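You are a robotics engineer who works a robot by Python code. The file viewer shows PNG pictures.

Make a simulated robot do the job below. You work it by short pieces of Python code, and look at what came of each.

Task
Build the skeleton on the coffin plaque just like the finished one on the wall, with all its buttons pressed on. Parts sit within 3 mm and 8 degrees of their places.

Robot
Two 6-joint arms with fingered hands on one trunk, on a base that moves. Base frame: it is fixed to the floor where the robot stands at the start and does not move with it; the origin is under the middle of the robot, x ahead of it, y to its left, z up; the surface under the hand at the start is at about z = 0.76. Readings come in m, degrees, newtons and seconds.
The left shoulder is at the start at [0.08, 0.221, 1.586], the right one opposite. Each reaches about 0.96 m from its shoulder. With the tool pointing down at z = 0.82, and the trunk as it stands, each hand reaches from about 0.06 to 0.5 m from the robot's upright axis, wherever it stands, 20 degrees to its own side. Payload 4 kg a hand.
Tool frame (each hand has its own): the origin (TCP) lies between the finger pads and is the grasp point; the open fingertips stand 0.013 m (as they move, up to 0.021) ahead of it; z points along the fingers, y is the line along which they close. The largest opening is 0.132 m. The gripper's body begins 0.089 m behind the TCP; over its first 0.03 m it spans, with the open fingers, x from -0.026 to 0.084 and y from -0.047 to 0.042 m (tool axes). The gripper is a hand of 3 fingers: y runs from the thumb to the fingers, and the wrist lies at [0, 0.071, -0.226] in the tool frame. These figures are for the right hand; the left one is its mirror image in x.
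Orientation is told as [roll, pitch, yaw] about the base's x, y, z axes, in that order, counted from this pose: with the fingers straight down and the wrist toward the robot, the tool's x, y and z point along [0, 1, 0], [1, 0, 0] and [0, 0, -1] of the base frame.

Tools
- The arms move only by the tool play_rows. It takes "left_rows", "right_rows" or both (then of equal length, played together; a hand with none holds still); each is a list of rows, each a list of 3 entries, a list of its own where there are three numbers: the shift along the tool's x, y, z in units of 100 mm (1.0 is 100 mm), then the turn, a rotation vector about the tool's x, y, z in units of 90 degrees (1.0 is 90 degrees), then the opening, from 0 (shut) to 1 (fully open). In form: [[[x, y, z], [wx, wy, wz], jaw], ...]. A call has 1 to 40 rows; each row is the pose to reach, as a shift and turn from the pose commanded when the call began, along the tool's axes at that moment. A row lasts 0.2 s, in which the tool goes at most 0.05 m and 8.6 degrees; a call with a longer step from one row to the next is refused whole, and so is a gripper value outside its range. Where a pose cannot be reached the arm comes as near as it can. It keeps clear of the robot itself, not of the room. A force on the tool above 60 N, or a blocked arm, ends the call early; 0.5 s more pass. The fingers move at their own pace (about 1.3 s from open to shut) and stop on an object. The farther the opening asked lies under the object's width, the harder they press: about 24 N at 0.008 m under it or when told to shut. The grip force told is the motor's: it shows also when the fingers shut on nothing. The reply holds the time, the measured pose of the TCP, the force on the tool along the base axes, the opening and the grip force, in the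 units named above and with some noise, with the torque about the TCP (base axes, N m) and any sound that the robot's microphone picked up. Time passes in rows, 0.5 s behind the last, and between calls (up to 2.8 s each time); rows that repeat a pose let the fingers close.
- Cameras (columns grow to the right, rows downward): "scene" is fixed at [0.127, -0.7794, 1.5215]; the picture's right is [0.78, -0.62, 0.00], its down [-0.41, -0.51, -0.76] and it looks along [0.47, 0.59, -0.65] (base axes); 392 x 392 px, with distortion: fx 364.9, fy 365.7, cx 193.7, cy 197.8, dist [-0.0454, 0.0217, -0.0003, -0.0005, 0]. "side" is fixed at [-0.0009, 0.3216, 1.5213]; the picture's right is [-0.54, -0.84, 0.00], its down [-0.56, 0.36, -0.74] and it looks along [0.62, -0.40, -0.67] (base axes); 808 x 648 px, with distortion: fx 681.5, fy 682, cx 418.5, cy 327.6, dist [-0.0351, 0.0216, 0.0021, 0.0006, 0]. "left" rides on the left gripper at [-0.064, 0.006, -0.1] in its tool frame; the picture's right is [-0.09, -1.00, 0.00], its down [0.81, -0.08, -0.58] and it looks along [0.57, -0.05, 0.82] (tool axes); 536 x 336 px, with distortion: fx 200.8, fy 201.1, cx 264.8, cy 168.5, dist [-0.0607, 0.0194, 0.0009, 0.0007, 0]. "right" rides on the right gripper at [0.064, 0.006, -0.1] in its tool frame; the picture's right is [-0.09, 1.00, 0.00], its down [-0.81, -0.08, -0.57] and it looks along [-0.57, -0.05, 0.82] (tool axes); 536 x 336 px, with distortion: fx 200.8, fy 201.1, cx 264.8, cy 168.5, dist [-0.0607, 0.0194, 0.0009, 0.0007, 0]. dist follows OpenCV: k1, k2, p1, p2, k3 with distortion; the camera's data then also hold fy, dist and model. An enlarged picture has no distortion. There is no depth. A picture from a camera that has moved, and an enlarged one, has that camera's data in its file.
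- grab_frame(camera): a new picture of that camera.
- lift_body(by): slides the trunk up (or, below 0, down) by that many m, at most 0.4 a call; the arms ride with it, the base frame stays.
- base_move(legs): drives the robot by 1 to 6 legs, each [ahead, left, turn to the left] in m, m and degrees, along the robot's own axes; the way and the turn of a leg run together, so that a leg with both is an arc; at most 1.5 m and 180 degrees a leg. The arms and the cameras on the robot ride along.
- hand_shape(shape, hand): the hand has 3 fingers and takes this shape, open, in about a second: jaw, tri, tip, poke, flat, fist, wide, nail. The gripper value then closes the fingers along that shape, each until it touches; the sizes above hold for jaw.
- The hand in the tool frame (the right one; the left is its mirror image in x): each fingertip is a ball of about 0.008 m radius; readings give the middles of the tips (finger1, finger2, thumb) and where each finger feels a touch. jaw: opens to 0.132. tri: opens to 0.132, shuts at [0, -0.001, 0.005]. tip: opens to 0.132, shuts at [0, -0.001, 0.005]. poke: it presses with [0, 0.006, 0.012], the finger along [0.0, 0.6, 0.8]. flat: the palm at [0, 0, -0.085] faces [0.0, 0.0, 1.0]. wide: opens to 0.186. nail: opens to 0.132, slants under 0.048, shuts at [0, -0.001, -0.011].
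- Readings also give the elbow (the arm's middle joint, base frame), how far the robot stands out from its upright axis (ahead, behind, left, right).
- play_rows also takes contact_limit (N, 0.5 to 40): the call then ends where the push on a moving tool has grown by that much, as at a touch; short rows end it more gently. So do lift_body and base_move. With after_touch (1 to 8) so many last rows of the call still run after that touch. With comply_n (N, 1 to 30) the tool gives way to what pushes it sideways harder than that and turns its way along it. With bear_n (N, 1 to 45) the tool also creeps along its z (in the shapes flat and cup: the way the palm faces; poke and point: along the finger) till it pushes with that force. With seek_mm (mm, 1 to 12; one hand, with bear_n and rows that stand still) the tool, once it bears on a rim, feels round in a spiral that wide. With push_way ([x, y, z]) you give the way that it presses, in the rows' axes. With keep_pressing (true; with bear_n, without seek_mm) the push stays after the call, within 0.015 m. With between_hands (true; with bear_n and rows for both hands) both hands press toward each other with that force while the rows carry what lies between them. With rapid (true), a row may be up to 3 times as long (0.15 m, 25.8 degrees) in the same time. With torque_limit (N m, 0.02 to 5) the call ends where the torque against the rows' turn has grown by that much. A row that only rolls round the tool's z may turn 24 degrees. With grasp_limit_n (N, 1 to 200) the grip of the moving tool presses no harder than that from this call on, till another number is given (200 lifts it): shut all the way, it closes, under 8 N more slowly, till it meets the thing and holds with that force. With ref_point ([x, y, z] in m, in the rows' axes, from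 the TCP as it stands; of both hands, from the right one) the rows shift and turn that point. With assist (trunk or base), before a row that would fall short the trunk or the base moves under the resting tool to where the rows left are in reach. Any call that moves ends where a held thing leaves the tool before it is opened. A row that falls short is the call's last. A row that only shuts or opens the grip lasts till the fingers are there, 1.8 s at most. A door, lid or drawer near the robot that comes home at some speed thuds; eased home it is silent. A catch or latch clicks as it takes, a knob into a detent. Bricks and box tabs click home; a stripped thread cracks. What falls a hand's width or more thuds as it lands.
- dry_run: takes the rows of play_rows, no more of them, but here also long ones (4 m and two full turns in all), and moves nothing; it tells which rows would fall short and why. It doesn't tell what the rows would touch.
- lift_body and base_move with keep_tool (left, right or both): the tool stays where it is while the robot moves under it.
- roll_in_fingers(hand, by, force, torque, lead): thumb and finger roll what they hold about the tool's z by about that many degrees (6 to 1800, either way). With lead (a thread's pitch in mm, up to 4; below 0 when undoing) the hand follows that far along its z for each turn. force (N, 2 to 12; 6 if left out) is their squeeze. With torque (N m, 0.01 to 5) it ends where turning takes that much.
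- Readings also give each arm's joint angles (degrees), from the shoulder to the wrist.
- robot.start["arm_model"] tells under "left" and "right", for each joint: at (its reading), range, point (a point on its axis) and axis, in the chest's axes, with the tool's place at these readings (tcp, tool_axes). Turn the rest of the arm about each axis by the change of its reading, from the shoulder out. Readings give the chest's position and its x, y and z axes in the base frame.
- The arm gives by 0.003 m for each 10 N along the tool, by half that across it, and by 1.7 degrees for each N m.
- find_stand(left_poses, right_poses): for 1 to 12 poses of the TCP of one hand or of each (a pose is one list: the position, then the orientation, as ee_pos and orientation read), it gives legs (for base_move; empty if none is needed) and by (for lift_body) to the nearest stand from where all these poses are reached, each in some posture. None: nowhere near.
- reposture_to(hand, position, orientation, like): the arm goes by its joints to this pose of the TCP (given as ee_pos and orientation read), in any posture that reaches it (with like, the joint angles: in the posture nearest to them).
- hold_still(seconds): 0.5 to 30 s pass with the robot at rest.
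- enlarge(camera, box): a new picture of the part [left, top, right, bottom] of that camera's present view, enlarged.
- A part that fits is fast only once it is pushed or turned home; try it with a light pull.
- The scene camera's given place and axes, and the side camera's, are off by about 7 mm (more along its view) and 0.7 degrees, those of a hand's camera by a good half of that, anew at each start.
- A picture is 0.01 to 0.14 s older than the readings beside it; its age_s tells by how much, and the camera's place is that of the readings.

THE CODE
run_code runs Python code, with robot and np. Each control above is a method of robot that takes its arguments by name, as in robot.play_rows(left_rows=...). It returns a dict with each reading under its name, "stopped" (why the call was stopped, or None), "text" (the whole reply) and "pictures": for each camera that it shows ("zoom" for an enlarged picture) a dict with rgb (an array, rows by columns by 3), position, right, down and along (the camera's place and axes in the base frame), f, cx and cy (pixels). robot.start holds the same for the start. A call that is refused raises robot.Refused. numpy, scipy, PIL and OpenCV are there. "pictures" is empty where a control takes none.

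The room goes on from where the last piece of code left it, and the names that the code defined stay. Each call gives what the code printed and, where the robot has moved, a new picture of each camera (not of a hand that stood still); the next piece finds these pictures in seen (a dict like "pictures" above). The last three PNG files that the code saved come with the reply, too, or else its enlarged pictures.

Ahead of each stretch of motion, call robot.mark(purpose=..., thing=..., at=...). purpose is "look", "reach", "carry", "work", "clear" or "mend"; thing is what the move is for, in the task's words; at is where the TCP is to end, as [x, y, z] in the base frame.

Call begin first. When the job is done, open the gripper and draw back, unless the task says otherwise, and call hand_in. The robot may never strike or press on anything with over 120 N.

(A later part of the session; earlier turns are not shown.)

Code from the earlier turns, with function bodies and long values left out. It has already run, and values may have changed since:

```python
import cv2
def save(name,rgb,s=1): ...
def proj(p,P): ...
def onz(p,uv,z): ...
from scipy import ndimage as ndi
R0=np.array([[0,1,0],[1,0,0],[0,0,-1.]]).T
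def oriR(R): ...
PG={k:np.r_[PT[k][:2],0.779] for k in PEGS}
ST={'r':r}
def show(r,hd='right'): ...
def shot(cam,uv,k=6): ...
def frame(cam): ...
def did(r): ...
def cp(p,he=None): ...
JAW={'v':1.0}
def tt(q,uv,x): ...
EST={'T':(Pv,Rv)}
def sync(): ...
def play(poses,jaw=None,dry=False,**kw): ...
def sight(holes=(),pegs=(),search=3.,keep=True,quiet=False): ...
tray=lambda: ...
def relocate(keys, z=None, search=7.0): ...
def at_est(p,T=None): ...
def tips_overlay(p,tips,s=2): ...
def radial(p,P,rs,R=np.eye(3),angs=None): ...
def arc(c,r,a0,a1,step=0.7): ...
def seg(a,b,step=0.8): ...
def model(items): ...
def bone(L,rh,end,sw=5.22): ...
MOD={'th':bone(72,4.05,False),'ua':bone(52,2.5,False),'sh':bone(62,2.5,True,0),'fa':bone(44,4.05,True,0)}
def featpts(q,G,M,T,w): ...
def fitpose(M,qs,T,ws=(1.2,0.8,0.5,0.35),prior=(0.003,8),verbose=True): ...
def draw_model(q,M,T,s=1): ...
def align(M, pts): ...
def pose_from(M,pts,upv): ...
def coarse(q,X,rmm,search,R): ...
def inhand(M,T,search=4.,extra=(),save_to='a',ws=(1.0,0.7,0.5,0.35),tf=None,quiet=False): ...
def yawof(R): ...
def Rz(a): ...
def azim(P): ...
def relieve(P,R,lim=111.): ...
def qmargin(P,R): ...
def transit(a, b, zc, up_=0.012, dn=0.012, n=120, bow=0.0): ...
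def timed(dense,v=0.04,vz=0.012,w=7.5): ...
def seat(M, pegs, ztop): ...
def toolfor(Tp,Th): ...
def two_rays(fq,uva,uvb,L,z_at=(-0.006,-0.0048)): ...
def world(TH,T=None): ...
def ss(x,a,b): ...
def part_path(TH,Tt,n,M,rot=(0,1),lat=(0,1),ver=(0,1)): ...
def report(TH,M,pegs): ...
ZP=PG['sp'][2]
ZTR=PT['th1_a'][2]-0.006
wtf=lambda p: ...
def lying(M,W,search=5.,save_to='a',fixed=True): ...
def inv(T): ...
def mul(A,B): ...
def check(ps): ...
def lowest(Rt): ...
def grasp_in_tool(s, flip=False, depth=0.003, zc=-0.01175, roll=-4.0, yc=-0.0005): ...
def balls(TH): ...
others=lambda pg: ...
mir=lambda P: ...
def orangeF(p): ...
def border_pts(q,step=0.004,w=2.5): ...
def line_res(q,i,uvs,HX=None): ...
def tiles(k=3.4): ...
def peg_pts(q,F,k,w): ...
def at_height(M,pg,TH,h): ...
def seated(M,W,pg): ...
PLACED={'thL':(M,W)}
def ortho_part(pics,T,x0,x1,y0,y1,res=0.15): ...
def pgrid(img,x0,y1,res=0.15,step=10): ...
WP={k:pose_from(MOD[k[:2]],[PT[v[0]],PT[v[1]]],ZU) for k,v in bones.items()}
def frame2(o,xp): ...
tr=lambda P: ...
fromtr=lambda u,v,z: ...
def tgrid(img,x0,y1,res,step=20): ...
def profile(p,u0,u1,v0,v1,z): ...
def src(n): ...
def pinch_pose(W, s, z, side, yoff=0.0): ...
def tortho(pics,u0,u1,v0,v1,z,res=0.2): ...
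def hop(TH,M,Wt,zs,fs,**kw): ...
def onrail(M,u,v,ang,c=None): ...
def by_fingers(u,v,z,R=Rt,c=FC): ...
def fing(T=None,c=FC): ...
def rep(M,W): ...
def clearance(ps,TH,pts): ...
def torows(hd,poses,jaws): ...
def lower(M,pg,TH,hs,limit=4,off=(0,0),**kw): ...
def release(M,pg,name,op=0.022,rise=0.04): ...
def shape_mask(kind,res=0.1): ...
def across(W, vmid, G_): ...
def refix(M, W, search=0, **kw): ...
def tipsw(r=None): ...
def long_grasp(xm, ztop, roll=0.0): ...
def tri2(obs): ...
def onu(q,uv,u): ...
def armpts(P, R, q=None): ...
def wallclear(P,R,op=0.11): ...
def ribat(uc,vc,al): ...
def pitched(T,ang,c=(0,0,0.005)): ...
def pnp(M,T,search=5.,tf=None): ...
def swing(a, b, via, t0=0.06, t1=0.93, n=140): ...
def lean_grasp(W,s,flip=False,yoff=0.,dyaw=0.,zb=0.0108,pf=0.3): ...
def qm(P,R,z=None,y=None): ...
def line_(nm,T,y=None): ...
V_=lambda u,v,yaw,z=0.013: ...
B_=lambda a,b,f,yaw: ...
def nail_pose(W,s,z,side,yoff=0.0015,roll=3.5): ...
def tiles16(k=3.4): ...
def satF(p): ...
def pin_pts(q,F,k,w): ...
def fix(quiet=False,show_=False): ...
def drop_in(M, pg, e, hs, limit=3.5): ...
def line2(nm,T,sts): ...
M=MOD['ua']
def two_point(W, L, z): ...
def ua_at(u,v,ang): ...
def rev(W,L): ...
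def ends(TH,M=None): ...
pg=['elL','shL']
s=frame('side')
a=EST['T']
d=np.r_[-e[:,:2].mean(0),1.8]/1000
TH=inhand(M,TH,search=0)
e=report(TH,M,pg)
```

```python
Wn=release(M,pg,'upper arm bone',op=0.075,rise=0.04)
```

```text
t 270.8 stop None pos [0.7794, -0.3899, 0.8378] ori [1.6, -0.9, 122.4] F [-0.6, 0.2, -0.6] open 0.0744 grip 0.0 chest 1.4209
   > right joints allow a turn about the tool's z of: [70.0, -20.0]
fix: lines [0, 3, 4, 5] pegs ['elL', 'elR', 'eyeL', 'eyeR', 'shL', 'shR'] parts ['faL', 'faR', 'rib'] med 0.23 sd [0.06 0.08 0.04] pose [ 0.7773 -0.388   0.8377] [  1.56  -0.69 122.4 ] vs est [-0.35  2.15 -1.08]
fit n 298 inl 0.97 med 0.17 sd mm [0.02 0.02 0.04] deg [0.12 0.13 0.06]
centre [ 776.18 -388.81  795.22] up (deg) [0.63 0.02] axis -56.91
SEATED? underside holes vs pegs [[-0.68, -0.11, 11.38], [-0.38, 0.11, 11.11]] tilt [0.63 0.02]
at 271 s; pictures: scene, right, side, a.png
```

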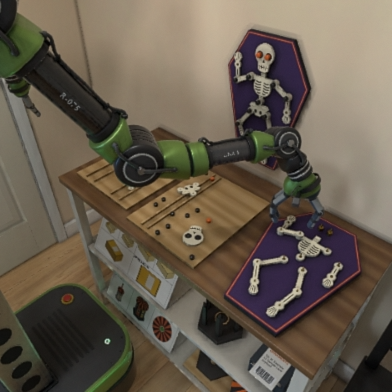

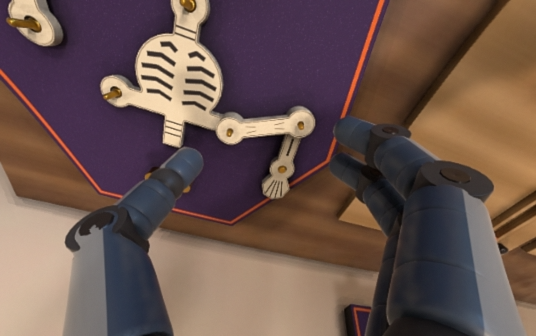

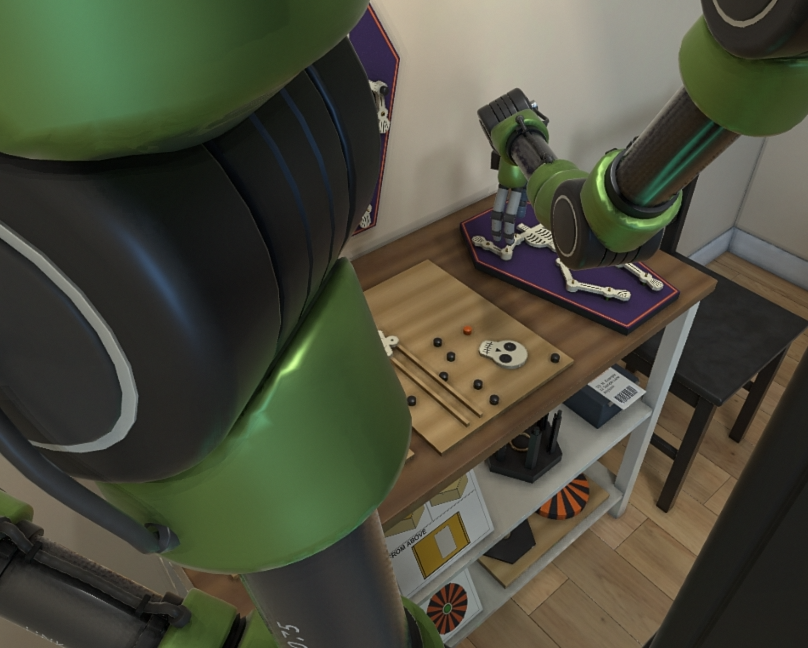

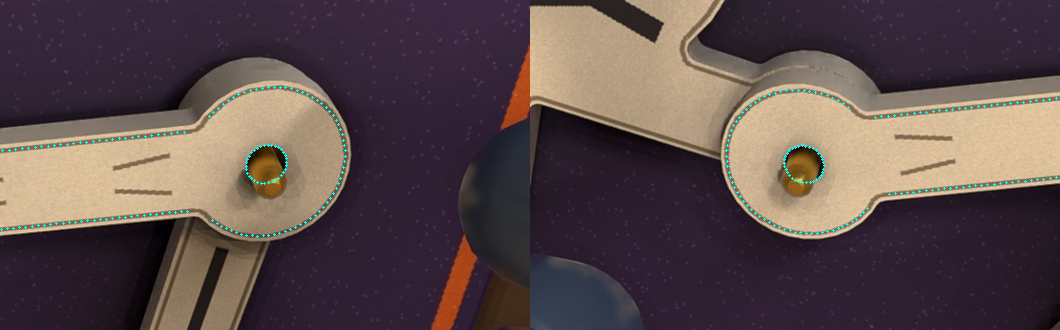

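```python
PLACED['uaL']=(M,Wn)
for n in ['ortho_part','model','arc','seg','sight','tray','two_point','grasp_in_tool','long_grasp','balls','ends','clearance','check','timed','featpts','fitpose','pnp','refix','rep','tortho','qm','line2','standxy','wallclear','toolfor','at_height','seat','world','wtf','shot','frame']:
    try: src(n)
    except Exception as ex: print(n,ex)
print(MOD.keys(), {k:(v.shape if hasattr(v,'shape') else v) for k,v in MOD['rib'].items()})
```

```text
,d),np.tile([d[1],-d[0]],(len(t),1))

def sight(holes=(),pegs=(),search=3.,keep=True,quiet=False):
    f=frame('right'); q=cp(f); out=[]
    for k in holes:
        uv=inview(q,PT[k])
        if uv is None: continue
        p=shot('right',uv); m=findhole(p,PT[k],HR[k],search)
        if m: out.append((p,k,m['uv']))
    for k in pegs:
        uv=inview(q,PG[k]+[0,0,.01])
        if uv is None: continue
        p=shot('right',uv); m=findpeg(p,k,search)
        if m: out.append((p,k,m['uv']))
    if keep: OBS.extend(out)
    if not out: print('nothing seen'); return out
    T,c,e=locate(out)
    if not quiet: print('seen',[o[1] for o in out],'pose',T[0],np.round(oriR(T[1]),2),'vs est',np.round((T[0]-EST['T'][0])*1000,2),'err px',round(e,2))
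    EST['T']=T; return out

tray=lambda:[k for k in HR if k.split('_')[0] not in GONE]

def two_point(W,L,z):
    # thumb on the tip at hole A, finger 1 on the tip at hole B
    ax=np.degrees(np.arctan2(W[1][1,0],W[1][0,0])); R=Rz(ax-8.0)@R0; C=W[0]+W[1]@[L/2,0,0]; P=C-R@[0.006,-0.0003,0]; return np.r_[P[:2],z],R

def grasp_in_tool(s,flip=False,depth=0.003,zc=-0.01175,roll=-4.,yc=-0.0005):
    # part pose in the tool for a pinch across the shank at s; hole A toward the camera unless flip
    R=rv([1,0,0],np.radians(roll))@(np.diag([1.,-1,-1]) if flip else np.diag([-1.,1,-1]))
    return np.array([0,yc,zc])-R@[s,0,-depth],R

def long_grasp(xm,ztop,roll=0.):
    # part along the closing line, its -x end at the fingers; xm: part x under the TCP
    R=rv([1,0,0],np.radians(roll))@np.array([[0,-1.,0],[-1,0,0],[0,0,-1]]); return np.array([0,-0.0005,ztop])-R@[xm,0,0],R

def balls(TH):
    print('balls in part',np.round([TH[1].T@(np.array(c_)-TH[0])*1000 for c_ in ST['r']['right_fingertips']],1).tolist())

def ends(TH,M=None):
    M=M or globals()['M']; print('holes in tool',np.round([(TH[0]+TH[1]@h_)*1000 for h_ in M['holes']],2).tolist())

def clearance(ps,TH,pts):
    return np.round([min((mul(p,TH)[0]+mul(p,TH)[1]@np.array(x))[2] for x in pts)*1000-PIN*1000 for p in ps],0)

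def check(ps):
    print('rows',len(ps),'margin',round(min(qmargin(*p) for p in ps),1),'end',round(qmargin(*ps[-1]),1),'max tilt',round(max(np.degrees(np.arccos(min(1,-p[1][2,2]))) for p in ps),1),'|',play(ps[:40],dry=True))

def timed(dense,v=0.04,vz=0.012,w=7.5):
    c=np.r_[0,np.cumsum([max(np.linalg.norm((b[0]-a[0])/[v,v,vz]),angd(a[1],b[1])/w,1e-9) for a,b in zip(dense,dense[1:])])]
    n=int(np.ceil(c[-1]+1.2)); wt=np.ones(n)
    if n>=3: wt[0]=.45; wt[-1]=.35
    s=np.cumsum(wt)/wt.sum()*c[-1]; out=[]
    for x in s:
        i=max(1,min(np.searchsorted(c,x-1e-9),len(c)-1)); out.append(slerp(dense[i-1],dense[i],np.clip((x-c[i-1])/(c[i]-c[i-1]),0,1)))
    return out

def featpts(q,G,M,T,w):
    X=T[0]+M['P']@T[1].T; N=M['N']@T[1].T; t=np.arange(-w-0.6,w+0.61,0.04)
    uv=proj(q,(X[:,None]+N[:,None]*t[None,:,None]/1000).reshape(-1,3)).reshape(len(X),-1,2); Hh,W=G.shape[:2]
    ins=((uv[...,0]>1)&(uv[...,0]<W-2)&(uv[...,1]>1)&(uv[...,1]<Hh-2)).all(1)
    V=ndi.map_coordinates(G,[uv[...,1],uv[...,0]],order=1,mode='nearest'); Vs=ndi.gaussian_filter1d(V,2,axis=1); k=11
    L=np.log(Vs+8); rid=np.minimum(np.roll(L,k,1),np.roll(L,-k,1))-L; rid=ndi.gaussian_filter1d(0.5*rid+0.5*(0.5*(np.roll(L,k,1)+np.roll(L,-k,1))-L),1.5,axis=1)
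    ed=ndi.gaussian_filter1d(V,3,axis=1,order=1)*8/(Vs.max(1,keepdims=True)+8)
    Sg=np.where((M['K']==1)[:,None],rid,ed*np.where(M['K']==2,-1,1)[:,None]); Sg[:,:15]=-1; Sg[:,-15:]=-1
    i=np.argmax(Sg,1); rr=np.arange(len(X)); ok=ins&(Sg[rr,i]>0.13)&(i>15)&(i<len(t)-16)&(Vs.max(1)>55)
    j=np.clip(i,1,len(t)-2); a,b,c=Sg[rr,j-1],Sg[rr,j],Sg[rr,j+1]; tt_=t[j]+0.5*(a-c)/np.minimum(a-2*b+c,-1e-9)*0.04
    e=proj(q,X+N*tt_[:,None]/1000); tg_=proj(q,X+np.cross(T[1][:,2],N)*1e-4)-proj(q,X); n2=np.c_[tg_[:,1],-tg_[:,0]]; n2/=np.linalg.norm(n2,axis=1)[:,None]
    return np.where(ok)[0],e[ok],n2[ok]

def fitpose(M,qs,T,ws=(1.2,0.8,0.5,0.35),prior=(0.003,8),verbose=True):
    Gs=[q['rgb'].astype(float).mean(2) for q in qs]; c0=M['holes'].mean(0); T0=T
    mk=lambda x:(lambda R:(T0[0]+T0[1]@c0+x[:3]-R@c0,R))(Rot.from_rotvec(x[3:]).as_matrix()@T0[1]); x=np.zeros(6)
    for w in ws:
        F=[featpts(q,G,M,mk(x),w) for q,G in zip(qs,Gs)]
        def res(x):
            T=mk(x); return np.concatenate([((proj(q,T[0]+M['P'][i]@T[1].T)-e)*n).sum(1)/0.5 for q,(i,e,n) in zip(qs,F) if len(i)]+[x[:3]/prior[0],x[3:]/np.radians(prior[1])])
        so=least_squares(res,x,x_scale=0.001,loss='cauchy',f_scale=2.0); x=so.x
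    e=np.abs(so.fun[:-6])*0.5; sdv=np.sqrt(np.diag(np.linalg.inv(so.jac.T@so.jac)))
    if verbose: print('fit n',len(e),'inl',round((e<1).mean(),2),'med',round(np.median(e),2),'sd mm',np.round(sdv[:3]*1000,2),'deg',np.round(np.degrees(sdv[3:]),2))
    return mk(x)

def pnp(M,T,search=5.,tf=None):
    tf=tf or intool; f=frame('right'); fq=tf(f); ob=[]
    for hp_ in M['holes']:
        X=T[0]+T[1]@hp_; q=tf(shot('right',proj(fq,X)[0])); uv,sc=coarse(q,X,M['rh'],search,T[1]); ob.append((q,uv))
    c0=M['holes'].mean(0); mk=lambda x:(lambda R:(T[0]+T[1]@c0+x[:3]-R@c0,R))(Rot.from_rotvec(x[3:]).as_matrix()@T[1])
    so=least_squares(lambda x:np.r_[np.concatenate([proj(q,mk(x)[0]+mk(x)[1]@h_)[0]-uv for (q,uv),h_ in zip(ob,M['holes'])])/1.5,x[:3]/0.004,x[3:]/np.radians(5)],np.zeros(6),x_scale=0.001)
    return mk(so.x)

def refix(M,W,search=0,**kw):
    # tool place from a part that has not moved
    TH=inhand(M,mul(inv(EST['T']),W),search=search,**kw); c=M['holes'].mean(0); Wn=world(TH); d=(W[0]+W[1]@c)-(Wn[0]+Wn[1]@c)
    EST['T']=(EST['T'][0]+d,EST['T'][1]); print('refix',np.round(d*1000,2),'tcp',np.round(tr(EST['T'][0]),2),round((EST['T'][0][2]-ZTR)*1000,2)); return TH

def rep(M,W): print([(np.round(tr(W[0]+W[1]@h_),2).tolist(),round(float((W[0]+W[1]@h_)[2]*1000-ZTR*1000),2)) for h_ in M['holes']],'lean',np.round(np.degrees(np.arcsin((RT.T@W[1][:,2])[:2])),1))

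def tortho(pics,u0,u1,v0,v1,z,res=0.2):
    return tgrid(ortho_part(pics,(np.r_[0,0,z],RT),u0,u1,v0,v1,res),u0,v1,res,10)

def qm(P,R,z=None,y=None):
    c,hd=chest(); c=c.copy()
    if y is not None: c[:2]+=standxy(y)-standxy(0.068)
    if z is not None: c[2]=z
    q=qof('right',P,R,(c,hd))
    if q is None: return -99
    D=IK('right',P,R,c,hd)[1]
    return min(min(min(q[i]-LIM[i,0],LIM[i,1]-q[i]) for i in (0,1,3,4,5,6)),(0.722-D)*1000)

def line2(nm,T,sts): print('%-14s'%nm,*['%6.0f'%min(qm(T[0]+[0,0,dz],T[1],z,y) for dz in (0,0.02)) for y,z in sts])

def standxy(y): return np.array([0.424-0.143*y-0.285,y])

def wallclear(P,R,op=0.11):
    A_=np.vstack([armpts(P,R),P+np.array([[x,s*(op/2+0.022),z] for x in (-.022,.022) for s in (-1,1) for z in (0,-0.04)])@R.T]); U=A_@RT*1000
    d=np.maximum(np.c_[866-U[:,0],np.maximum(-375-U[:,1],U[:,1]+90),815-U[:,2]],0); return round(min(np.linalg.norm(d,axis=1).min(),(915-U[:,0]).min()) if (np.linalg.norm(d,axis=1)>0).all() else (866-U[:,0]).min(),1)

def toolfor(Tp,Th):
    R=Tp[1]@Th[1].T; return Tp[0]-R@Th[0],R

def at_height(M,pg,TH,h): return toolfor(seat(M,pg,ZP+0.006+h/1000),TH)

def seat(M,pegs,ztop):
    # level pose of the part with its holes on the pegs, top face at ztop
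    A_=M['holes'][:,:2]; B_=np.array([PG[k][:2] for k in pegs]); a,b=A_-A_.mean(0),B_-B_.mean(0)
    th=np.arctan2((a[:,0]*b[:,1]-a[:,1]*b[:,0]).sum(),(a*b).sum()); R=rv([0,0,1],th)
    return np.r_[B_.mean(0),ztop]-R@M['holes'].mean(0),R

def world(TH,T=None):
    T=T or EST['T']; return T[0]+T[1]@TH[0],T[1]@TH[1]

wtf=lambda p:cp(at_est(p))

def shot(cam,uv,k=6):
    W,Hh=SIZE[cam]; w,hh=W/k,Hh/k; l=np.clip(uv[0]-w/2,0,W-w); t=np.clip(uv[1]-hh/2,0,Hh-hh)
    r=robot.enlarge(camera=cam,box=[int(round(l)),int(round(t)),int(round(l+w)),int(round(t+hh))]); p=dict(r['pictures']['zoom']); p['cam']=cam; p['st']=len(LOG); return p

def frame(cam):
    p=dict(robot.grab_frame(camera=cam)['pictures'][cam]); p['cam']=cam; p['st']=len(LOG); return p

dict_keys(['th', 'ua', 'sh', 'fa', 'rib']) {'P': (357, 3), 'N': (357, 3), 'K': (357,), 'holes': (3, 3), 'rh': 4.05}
at 271 s; pictures: none, as the robot has not moved
```

```python
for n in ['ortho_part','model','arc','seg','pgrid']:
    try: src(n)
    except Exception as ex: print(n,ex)
print(WP.keys()); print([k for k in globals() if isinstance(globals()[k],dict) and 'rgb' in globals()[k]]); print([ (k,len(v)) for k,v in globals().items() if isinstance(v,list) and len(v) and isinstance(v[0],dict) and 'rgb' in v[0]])
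sc=frame('scene'); p=shot('scene',proj(cp(sc),WP['pel'][0])[0]); save('a',p['rgb'],2)
w=robot.enlarge(camera='scene',box=[225,35,315,150])['pictures']['zoom']; save('b',w['rgb'],2)
```

```text
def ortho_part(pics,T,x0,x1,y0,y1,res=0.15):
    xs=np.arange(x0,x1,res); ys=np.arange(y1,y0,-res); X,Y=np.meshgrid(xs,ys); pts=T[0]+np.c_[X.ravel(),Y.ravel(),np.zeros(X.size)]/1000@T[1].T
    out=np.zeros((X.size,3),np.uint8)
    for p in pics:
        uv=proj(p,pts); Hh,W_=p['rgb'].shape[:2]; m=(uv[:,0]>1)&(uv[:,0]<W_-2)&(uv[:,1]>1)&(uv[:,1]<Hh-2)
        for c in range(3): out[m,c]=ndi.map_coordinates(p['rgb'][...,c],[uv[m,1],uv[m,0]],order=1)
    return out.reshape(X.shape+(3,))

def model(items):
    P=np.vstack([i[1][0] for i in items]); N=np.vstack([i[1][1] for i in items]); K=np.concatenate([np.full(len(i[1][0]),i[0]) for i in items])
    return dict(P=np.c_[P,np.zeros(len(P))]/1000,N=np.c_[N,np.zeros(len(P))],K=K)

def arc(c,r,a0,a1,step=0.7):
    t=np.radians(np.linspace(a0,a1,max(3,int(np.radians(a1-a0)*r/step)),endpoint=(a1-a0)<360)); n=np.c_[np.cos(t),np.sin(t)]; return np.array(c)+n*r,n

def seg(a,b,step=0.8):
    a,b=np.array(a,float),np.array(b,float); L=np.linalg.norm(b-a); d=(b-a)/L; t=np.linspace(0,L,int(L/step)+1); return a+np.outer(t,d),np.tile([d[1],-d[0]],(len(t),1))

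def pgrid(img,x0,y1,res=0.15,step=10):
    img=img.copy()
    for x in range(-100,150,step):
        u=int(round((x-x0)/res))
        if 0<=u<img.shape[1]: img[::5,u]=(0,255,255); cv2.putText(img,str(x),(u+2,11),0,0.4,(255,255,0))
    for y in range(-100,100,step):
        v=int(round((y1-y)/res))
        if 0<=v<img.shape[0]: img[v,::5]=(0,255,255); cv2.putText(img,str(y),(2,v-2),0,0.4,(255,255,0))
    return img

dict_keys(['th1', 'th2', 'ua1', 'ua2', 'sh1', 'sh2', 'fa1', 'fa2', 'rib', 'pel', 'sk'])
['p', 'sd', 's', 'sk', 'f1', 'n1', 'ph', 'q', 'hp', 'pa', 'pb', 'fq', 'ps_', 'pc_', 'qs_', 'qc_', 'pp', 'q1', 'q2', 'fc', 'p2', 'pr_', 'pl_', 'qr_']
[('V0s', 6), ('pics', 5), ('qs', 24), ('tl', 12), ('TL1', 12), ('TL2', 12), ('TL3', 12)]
at 271 s; pictures: a.png, b.png
```

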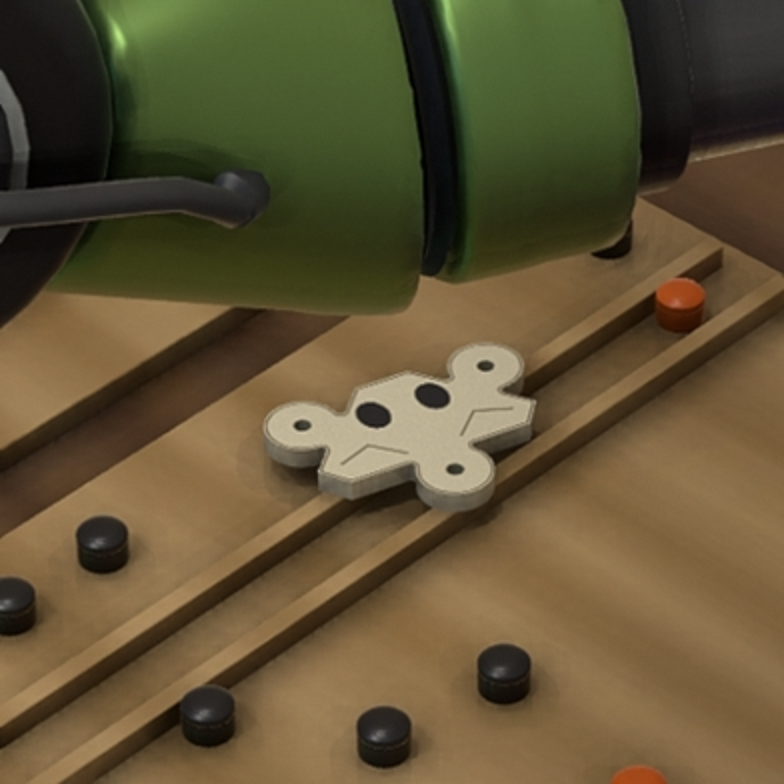

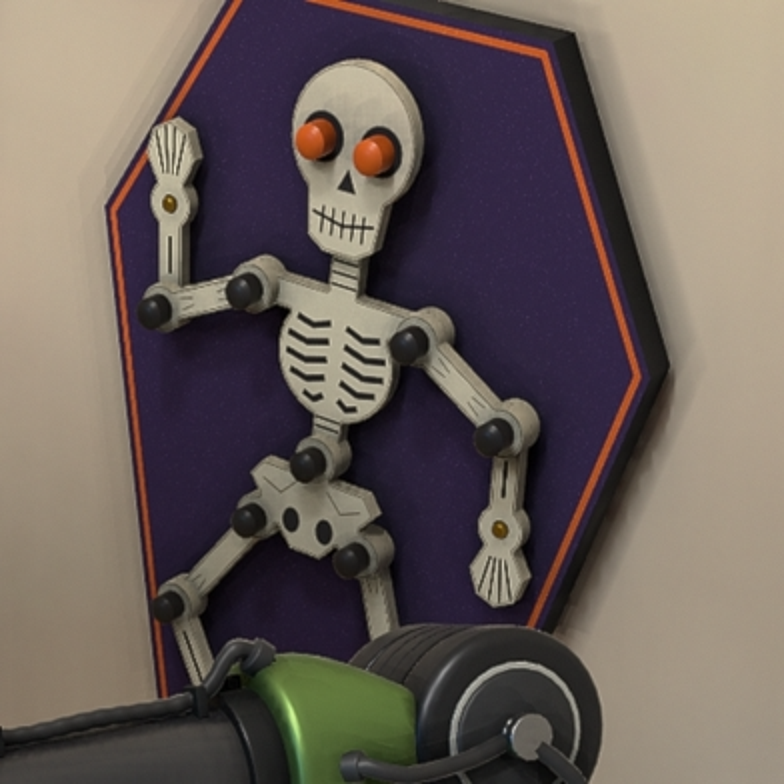

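```python
MP=dict(holes=np.array([[0,28,0],[0,-28,0],[36,0,0]])/1000,rh=2.5)
print([ (np.linalg.norm(PG[a]-PG[b])*1000).round(2) for a,b in (('hipL','hipR'),('hipL','sp'),('hipR','sp'),('eyeL','eyeR'))])
W=WP['pel']; print(W[0],W[1]); q=cp(p)
pts=[]
for h_ in MP['holes']:
    X=W[0]+W[1]@h_; uv,s_=coarse(q,X,2.5,4.,W[1]); pts.append(onz(q,uv,ZTR+0.014)); print(s_,tr(pts[-1]),tr(X))
Wp=pose_from(MP,pts,np.array([0,0,1.]))
save('a',pgrid(ortho_part([q],Wp,-20,55,-45,45,0.1),-20,45,0.1))
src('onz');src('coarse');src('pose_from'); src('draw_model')
```

```text
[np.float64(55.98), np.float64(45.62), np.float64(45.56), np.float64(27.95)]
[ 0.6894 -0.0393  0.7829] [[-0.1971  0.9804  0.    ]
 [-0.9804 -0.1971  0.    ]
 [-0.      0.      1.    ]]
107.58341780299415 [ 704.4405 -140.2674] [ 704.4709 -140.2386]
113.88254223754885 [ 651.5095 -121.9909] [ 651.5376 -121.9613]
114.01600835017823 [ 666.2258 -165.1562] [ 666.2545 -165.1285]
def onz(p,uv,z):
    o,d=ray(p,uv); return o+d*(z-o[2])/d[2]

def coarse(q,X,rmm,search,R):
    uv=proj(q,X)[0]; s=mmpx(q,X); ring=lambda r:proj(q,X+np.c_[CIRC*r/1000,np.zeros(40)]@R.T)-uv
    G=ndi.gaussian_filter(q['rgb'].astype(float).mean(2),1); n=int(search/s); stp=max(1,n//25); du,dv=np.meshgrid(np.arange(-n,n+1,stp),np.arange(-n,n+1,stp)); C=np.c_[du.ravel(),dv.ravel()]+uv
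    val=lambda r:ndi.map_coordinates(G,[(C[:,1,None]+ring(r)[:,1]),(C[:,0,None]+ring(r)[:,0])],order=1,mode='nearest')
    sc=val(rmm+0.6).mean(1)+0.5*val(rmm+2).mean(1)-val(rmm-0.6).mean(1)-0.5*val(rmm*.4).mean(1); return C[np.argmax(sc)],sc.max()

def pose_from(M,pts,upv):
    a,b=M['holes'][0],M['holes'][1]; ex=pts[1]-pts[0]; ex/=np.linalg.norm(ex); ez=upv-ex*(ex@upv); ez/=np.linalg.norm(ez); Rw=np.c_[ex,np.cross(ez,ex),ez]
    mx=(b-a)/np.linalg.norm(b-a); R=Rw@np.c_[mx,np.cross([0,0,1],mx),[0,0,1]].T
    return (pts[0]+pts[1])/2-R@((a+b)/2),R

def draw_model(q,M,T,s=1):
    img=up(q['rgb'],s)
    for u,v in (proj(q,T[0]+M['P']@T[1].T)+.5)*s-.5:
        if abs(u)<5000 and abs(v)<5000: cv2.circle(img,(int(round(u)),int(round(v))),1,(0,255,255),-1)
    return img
at 271 s; pictures: a.png
```

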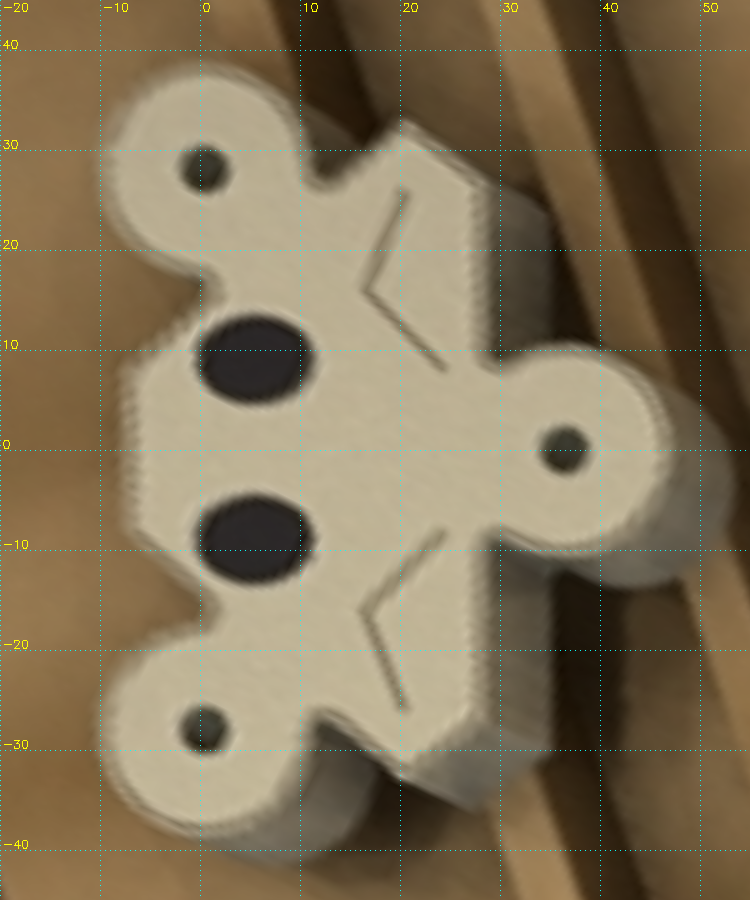

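```python
m=MOD['ua']; r_=np.linalg.norm(m['P'][:,:2],axis=1)*1000; print(np.unique(np.round(r_[(r_<12)&(m['K']==1)],2))[:5], np.unique(m['K']))
def ell(c,a,b,n=40):
    t=np.linspace(0,2*np.pi,n,endpoint=False); N=np.c_[np.cos(t)/a,np.sin(t)/b]; return np.array(c)+np.c_[a*np.cos(t),b*np.sin(t)],N/np.linalg.norm(N,axis=1)[:,None]
rl=float(np.median(r_[(r_<12)&(m['K']==1)]))
MP.update(model([(0,arc(h_[:2]*1000,2.5,0,360,0.4)) for h_ in MP['holes']]+[(1,arc((0,28),rl,0,265)),(1,arc((0,-28),rl,95,360)),(1,arc((36,0),rl,-125,125))]))
MOD['pel']=MP
# outline raster (0.25 mm)
RES=0.25; X0,Y0=-60,-80; G_=np.zeros((640,640),np.uint8); px=lambda p:tuple(int(round(v)) for v in ((p[0]-X0)/RES,(p[1]-Y0)/RES))
for h_ in MP['holes']: cv2.circle(G_,px(h_*1000),int(10.5/RES),1,-1)
cv2.fillPoly(G_,[np.array([px(p_) for p_ in [(-8,-8),(-8,8),(20,33),(28,27),(28,-27),(20,-33)]])],1)
DP=ndi.distance_transform_edt(1-G_)*RES; yy,xx=np.nonzero(G_); com=np.array([xx.mean()*RES+X0,yy.mean()*RES+Y0]); print('com',com)
dist=lambda P:ndi.map_coordinates(DP,[(P[...,1]-Y0)/RES,(P[...,0]-X0)/RES],order=1,mode='nearest')
def contacts(th,s,c=com,rb=6.8):
    d=np.array([np.cos(th),np.sin(th)]); n=np.array([-d[1],d[0]]); out=[]
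    for lat,sg in ((s+12,1),(s-12,1),(s,-1)):
        t=np.arange(65,0,-0.1); P=c+n*lat+sg*t[:,None]*d; i=np.argmax(dist(P)<=rb); p_=P[i]
        g=np.array([dist((p_+e_)[None])[0]-dist((p_-e_)[None])[0] for e_ in np.eye(2)*1.0]); g/=np.linalg.norm(g)+1e-9
        out.append((p_,np.degrees(np.arctan2(g@n,sg*(g@d))),t[i]))
    return out
Wpl=seat(MP,['hipL','hipR','sp'],ZP+0.01715); print('plaque dir',np.degrees(np.arctan2(Wpl[1][1,0],Wpl[1][0,0])))
for thd in list(range(-180,-100,6))+list(range(-40,50,10)):
    th=np.radians(thd); Rp=Rz(-101.4+thd)@R0; Rq=Rz(8+thd)@R0; Pp=Wp[0]+Wp[1]@np.r_[com,0]/1000; Pq=Wpl[0]+Wpl[1]@np.r_[com,10]/1000
    print(thd,'pick',[round(qm(Pp,Rp,z,y)) for y,z in ((0.068,1.42),(0.068,1.36),(-0.08,1.42),(-0.08,1.36))],'place',[round(qm(Pq,Rq,z,y)) for y,z in ((0.068,1.42),(0.068,1.36),(-0.08,1.42),(-0.08,1.36),(-0.16,1.40))])
```

```text
[ 9.72 11.28 12.  ] [0 1]
com [12.6893  0.    ]
plaque dir 7.650873631732867
-180 pick [10, 2, 6, -4] place [50, 44, 32, 28, 20]
-174 pick [13, 5, 8, -1] place [51, 42, 39, 34, 27]
-168 pick [16, 8, 10, 1] place [47, 39, 46, 40, 34]
-162 pick [19, 11, 13, 4] place [44, 36, 45, 37, 41]
-156 pick [23, 15, 16, 7] place [41, 32, 42, 34, 43]
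-150 pick [26, 18, 18, 10] place [38, 29, 38, 30, 40]
-144 pick [30, 22, 22, 13] place [35, 26, 35, 27, 36]
-138 pick [33, 26, 25, 17] place [32, 23, 31, 23, 32]
-132 pick [37, 29, 28, 20] place [27, 20, 28, 20, 29]
-126 pick [41, 33, 32, 24] place [21, 17, 24, 16, 25]
-120 pick [45, 36, 35, 27] place [15, 14, 21, 13, 21]
-114 pick [48, 40, 39, 31] place [9, 11, 17, 9, 18]
-108 pick [47, 41, 42, 34] place [3, 9, 14, 6, 14]
-102 pick [40, 35, 46, 38] place [-99, 7, 11, 3, 11]
-40 pick [32, 27, 7, 5] place [-99, -99, -7, -18, -14]
-30 pick [44, 38, 21, 18] place [-99, 2, -7, -19, -15]
-20 pick [48, 39, 35, 30] place [-99, 2, -7, -18, -15]
-10 pick [41, 33, 46, 41] place [-99, 2, -6, -17, -15]
0 pick [35, 27, 48, 39] place [-99, 3, -4, -15, -13]
10 pick [29, 21, 42, 33] place [-99, 5, -2, -12, -11]
20 pick [23, 15, 36, 28] place [1, 8, 1, -8, -8]
30 pick [18, 10, 30, 22] place [10, 12, 5, -3, -4]
40 pick [13, 4, 24, 16] place [20, 16, 10, 1, 0]
at 271 s; pictures: none, as the robot has not moved
```

```python
def railclear(pp,W):
    v=tr(W[0]+W[1]@np.r_[pp,0]/1000)[1]; return min(abs(v+143.7),abs(v+169))-3
rows_=[]
for thd in range(-168,-118,4):
    for s_ in range(-14,15,2):
        C=contacts(np.radians(thd),s_); rc=[railclear(c_[0],Wp) for c_ in C]
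        if min(rc)>5 and min(c_[2] for c_ in C)>5 and max(c_[2] for c_ in C)<64 and abs(C[2][1])<25 and max(abs(C[0][1]),abs(C[1][1]))<52:
            print(thd,s_,'balls',[np.round(c_[0],0).tolist() for c_ in C],'normals',[round(c_[1]) for c_ in C],'t',[round(c_[2]) for c_ in C],'rail',np.round(rc,1))
img=np.dstack([G_*200]*3).astype(np.uint8)
for v in (-143.7,-169):
    for dv in (-3,3):
        a_,b_=[(inv(Wp)[0]+inv(Wp)[1]@fromtr(u,v+dv,ZTR+0.014))*1000 for u in (560,790)]; cv2.line(img,px(a_),px(b_),(255,128,0),1)
save('a',img[::-1].copy())
```

```text
-168 -2 balls [[-12.0, -15.0], [-15.0, 8.0], [50.0, 10.0]] normals [-51, -17, -24] t [27, 25, 39] rail [25.7 20.8  9.7]
-168 0 balls [[-14.0, -18.0], [-15.0, 6.0], [51.0, 8.0]] normals [-49, -12, -15] t [30, 26, 39] rail [28.6 21.4 10.1]
-168 2 balls [[-15.0, -20.0], [-15.0, 4.0], [52.0, 6.0]] normals [-39, -12, -10] t [32, 26, 40] rail [30.7 22.1 10.4]
-168 4 balls [[-16.0, -23.0], [-15.0, 2.0], [53.0, 4.0]] normals [-31, -12, -5] t [33, 26, 40] rail [32.3 22.8 10.3]
-168 6 balls [[-17.0, -25.0], [-15.0, 0.0], [53.0, 2.0]] normals [-21, -12, 6] t [34, 27, 40] rail [33.6 23.4 10. ]
-168 8 balls [[-17.0, -27.0], [-15.0, -2.0], [53.0, 0.0]] normals [-19, -12, 8] t [35, 27, 40] rail [34.6 24.1  9.6]
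-168 10 balls [[-17.0, -29.0], [-15.0, -4.0], [53.0, -2.0]] normals [-5, -12, 19] t [35, 28, 39] rail [35.2 24.7  8.7]
-168 12 balls [[-17.0, -31.0], [-15.0, -6.0], [53.0, -4.0]] normals [-6, -12, 25] t [35, 28, 39] rail [35.7 25.5  7.9]
-164 0 balls [[-15.0, -21.0], [-15.0, 5.0], [50.0, 11.0]] normals [-43, -16, -21] t [33, 25, 38] rail [30.9 22.   9.5]
-164 2 balls [[-16.0, -23.0], [-15.0, 3.0], [51.0, 9.0]] normals [-34, -16, -12] t [34, 26, 39] rail [32.6 22.7 10. ]
-164 4 balls [[-17.0, -25.0], [-15.0, 0.0], [52.0, 7.0]] normals [-22, -16, -10] t [35, 26, 39] rail [33.8 23.4 10.3]
-164 6 balls [[-17.0, -27.0], [-15.0, -2.0], [52.0, 5.0]] normals [-22, -16, -2] t [36, 27, 40] rail [34.8 24.  10.3]
-164 8 balls [[-17.0, -29.0], [-15.0, -4.0], [53.0, 3.0]] normals [-9, -16, 8] t [37, 27, 40] rail [35.3 24.7 10.2]
-164 10 balls [[-17.0, -31.0], [-15.0, -6.0], [53.0, 1.0]] normals [-7, -16, 9] t [37, 28, 39] rail [35.8 25.4  9.7]
-164 12 balls [[-16.0, -33.0], [-15.0, -8.0], [53.0, -1.0]] normals [3, -14, 23] t [37, 29, 39] rail [35.9 26.   9.1]
-164 14 balls [[-16.0, -35.0], [-14.0, -10.0], [53.0, -3.0]] normals [10, 0, 23] t [37, 29, 38] rail [35.8 26.4  8.2]
-160 2 balls [[-17.0, -26.0], [-15.0, 1.0], [49.0, 11.0]] normals [-26, -20, -20] t [37, 26, 38] rail [34.  23.3  9.3]
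-160 4 balls [[-17.0, -28.0], [-15.0, -1.0], [50.0, 9.0]] normals [-21, -20, -13] t [38, 26, 39] rail [35.  24.   9.9]
-160 6 balls [[-17.0, -30.0], [-15.0, -4.0], [51.0, 8.0]] normals [-14, -20, -7] t [38, 27, 39] rail [35.5 24.7 10.1]
-160 8 balls [[-17.0, -32.0], [-15.0, -6.0], [52.0, 6.0]] normals [-6, -20, 0] t [39, 28, 39] rail [35.8 25.3 10.4]
-160 10 balls [[-16.0, -34.0], [-15.0, -8.0], [53.0, 4.0]] normals [0, -18, 6] t [39, 29, 39] rail [35.9 26.1 10.3]
-160 12 balls [[-15.0, -36.0], [-14.0, -10.0], [53.0, 2.0]] normals [7, -4, 14] t [39, 29, 39] rail [35.7 26.5  9.8]
-160 14 balls [[-14.0, -37.0], [-14.0, -12.0], [53.0, -0.0]] normals [14, 13, 21] t [38, 29, 38] rail [35.3 26.2  9.5]
-156 4 balls [[-17.0, -31.0], [-15.0, -3.0], [49.0, 12.0]] normals [-19, -24, -20] t [40, 27, 38] rail [35.6 24.7  8.9]
-156 6 balls [[-17.0, -33.0], [-15.0, -6.0], [50.0, 10.0]] normals [-6, -24, -13] t [40, 27, 38] rail [35.9 25.4  9.6]
-156 8 balls [[-16.0, -35.0], [-15.0, -8.0], [51.0, 8.0]] normals [0, -22, -3] t [40, 28, 38] rail [35.9 26.1 10.1]
-156 10 balls [[-15.0, -36.0], [-14.0, -10.0], [52.0, 7.0]] normals [3, -8, 1] t [40, 29, 39] rail [35.6 26.4 10.3]
-156 12 balls [[-14.0, -38.0], [-14.0, -12.0], [53.0, 5.0]] normals [13, 9, 6] t [40, 29, 38] rail [35.2 26.3 10.3]
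-156 14 balls [[-13.0, -40.0], [-12.0, -13.0], [53.0, 3.0]] normals [20, 21, 19] t [39, 28, 38] rail [34.4 25.5 10.1]
-152 4 balls [[-16.0, -34.0], [-15.0, -6.0], [47.0, 14.0]] normals [-9, -28, -25] t [41, 27, 36] rail [35.9 25.3  7.6]
-152 6 balls [[-16.0, -35.0], [-15.0, -8.0], [48.0, 12.0]] normals [-2, -27, -17] t [42, 28, 37] rail [35.8 26.1  8.6]
-152 8 balls [[-15.0, -37.0], [-14.0, -10.0], [50.0, 11.0]] normals [3, -12, -9] t [42, 29, 38] rail [35.5 26.5  9.4]
-152 10 balls [[-13.0, -39.0], [-14.0, -12.0], [51.0, 9.0]] normals [10, 5, -1] t [41, 29, 38] rail [35.  26.2 10. ]
-152 12 balls [[-12.0, -40.0], [-12.0, -13.0], [52.0, 7.0]] normals [17, 17, 2] t [41, 28, 38] rail [34.  25.5 10.2]
-148 6 balls [[-14.0, -38.0], [-14.0, -10.0], [46.0, 14.0]] normals [4, -16, -21] t [43, 28, 36] rail [35.3 26.5  7.3]
-148 8 balls [[-13.0, -39.0], [-14.0, -12.0], [48.0, 13.0]] normals [11, 1, -13] t [43, 29, 36] rail [34.5 26.2  8.4]
-148 10 balls [[-11.0, -41.0], [-12.0, -13.0], [49.0, 11.0]] normals [16, 13, -7] t [42, 28, 37] rail [33.7 25.5  9.2]
-144 8 balls [[-11.0, -42.0], [-12.0, -13.0], [46.0, 14.0]] normals [17, 9, -18] t [43, 28, 35] rail [33.1 25.5  7. ]
-144 14 balls [[-4.0, -45.0], [-17.0, -24.0], [50.0, 10.0]] normals [37, -51, 0] t [40, 38, 36] rail [28.4 33.2  9.7]
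-140 8 balls [[-8.0, -43.0], [-11.0, -15.0], [43.0, 15.0]] normals [23, -44, -23] t [44, 28, 34] rail [31.  24.8  5.3]
-140 12 balls [[-3.0, -45.0], [-17.0, -25.0], [47.0, 13.0]] normals [40, -47, -10] t [41, 39, 35] rail [27.5 33.7  7.9]
-140 14 balls [[-1.0, -45.0], [-17.0, -28.0], [48.0, 12.0]] normals [44, -42, -5] t [39, 41, 35] rail [25.1 35.   8.8]
-136 10 balls [[-2.0, -45.0], [-17.0, -26.0], [43.0, 16.0]] normals [40, -50, -20] t [42, 39, 33] rail [26.4 34.1  5.1]
-136 12 balls [[0.0, -45.0], [-17.0, -29.0], [45.0, 15.0]] normals [49, -37, -16] t [40, 42, 34] rail [24.  35.3  6.6]
at 271 s; pictures: a.png
```

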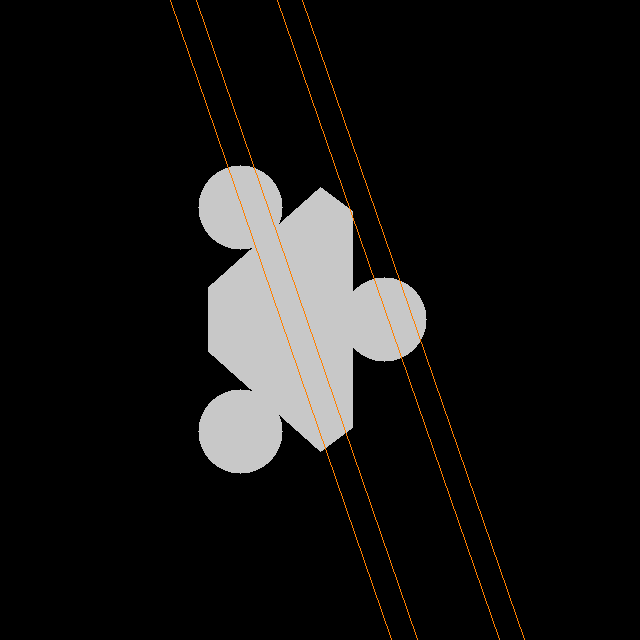

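```python
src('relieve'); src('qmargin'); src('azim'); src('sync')
M=MP; pg=['hipL','hipR','sp']; W=Wp
TH=long_grasp(0.020,0.0015,0.); G=toolfor(W,TH); print(G[0],oriR(G[1]),qmargin(*G))
hov=(G[0]+[0,0,0.022],G[1])
ps=timed(transit(EST['T'],hov,0.835),v=0.045); check(ps); print([round(qmargin(*p_)) for p_ in ps]); print(np.round([tr(p_[0]) for p_ in ps]).tolist())
b=at_height(M,pg,TH,31); print(b[0],oriR(b[1]),qmargin(*b))
ps2=timed(transit(G,b,0.84)); check(ps2)
```

```text
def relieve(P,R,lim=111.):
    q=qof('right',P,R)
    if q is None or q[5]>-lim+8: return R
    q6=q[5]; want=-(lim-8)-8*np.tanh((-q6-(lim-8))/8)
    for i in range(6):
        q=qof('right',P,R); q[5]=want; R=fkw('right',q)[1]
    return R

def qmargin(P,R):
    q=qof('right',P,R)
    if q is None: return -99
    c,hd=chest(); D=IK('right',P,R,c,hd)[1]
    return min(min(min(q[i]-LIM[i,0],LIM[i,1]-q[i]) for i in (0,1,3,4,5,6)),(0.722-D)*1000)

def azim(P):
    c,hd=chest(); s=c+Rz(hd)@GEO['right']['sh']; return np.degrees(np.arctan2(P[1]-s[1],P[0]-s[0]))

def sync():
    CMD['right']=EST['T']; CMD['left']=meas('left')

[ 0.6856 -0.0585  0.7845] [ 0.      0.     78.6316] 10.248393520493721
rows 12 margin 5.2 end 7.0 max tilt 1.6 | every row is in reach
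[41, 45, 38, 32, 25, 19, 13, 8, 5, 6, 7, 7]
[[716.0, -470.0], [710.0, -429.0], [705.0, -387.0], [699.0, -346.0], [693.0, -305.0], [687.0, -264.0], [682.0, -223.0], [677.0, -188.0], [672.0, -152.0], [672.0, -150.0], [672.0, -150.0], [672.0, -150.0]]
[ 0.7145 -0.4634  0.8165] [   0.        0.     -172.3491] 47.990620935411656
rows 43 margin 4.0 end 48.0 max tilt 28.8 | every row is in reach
at 271 s; pictures: scene, side
```

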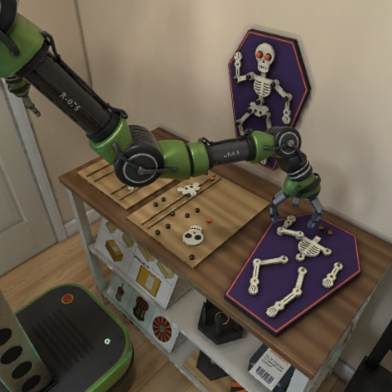

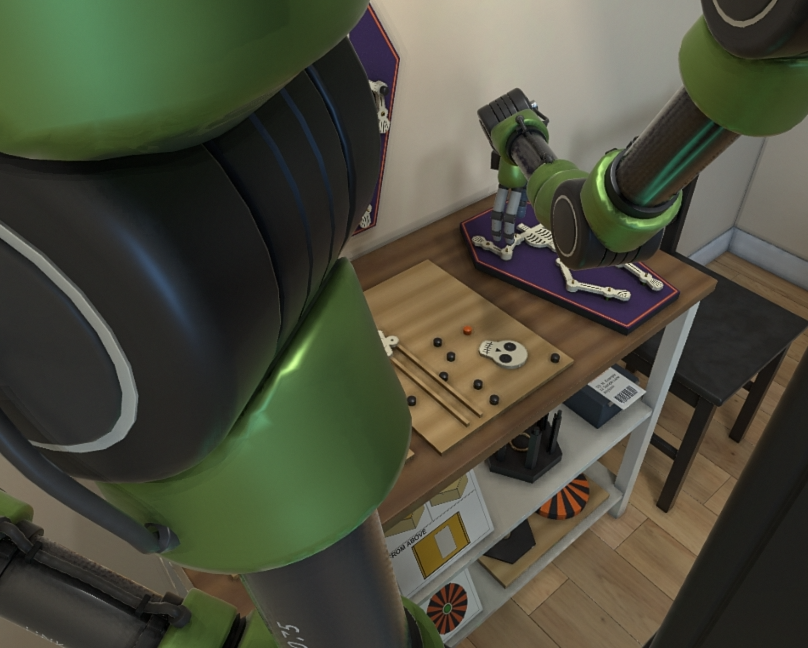

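```python
robot.mark(purpose='reach',thing='pelvis',at=G[0].tolist())
r=did(robot.hand_shape(shape='jaw',hand='right')); JAW['v']=1.; show(r); print(r['right_fingertips'])
ps=timed(transit(EST['T'],hov,0.835),v=0.045)
play(ps,jaw=0.066,grasp_limit_n=200); print(ST['r']['right_fingertips'])
T0=mul(inv(EST['T']),W); T1=pnp(M,T0,search=7.); THm=inhand(M,T1,search=0); rep(M,world(THm))
```

```text
t 271.7 stop None pos [0.7796, -0.39, 0.8381] ori [1.6, -0.9, 122.5] F [0.1, 0.7, 0.5] open 0.1301 grip 0.1 chest 1.4209
[[0.0118, 0.0719, 0.0053], [-0.0125, 0.0734, 0.0054], [0.0007, -0.0742, 0.0036]]
t 275.4 stop None pos [0.6864, -0.0612, 0.807] ori [0.1, 0.0, 78.8] F [-0.3, 0.1, 0.8] open 0.0653 grip 0.1 chest 1.4191
   > right joints allow a turn about the tool's z of: [10.0, -100.0]
[[0.0113, 0.04, 0.0042], [-0.0117, 0.0401, 0.0052], [-0.0004, -0.0418, 0.0037]]
fit n 303 inl 0.92 med 0.33 sd mm [0.01 0.01 0.03] deg [0.06 0.05 0.02]
centre [-1.26  8.85 25.14] up (deg) [0.24 0.14] axis -89.73
[([706.08, -139.55], 12.45), ([653.23, -121.02], 12.22), ([667.74, -164.26], 12.42)] lean [-0.2  0.2]
at 275 s; pictures: scene, right, side, a.png
```

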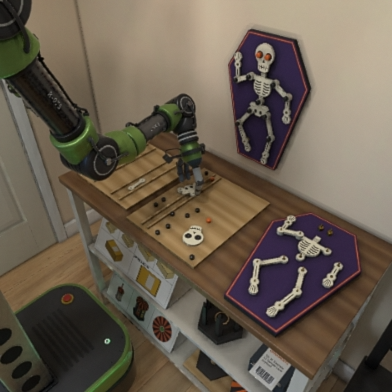

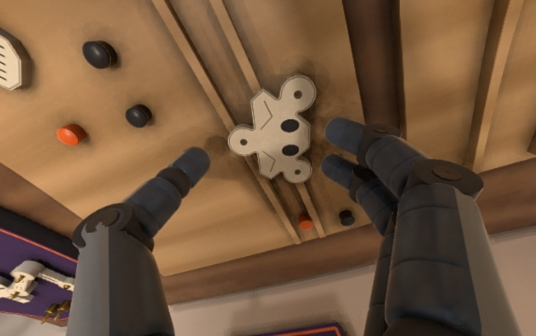

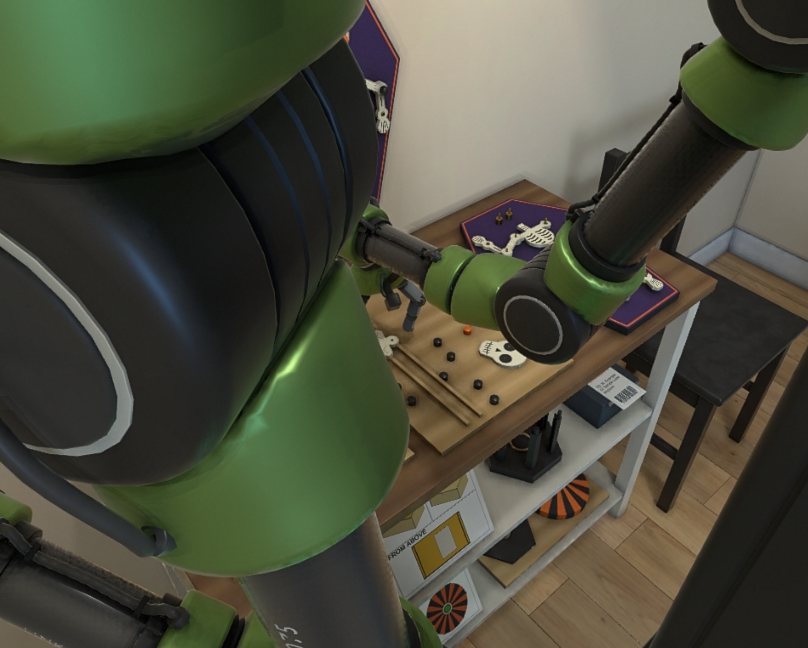

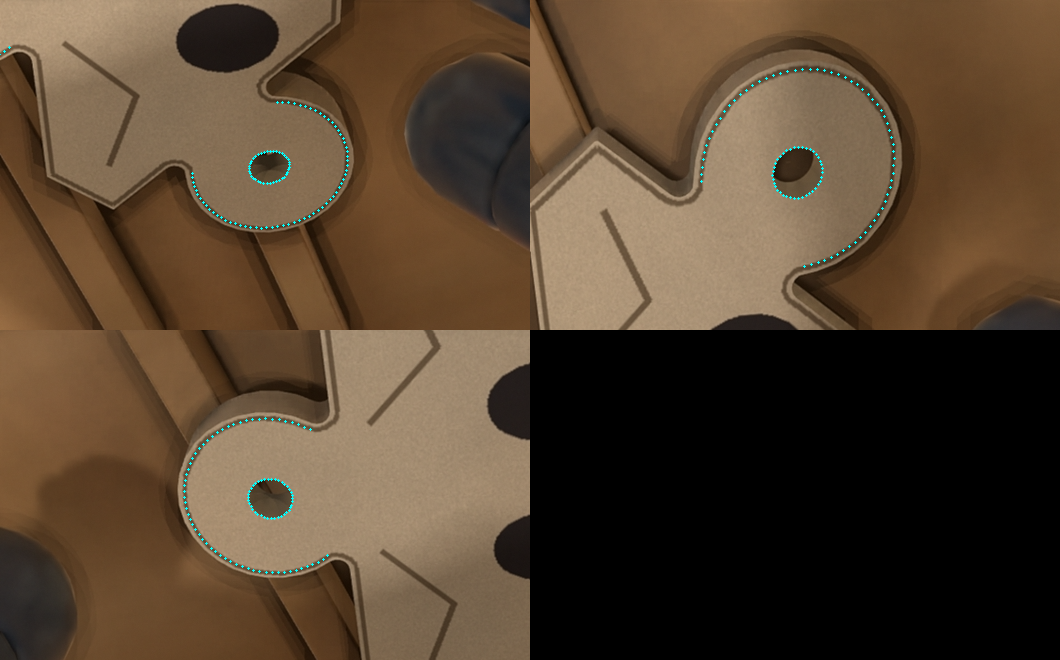

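```python
Wm=world(THm); ang=np.degrees(np.arctan2(Wm[1][1,0],Wm[1][0,0])); W=(Wp[0],Rz(ang)); THm=refix(M,W,save_to=None)
TB1=[wtf(p_) for p_ in tiles16()]
zs=[robot.enlarge(camera='right',box=b_)['pictures']['zoom'] for b_ in ([55,25,145,81],[95,88,185,144],[25,105,115,161],[280,192,370,248])]
save('b',np.vstack([np.hstack([z_['rgb'][:330,:530] for z_ in zs[i:i+2]]) for i in (0,2)]))
G=toolfor(W,TH); a=EST['T']; print((G[0]-a[0])*1000)
ps=[(np.r_[G[0][:2],a[0][2]-0.004],a[1])]+[(G[0]+[0,0,z],a[1]) for z in (0.013,0.008,0.004,0.0005)]
play(ps,contact_limit=3.5); THm=inhand(M,mul(inv(EST['T']),W),search=0); balls(THm)
```

```text
fit n 304 inl 0.93 med 0.31 sd mm [0.01 0.01 0.03] deg [0.06 0.05 0.02]
centre [-1.27  8.86 25.18] up (deg) [0.31 0.21] axis -89.72
refix [-1.57 -1.07  1.68] tcp [ 669.91 -150.41] 39.18
[  1.4774   1.0866 -23.6823]
t 277.0 stop None pos [0.6889, -0.06, 0.7854] ori [0.1, -0.1, 78.8] F [0.2, -0.2, 0.0] open 0.0653 grip 0.0 chest 1.4191
   > right joints allow a turn about the tool's z of: [20.0, -100.0]
fit n 241 inl 0.86 med 0.37 sd mm [0.01 0.01 0.03] deg [0.05 0.05 0.02]
centre [1.48 7.19 1.66] up (deg) [ 1.15 -0.51] axis -89.77
balls in part [[-20.7, -10.0, -2.6], [-20.9, 13.0, -4.1], [61.0, 2.0, -1.6]]
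at 277 s; pictures: scene, right, side, b.png, a.png
```

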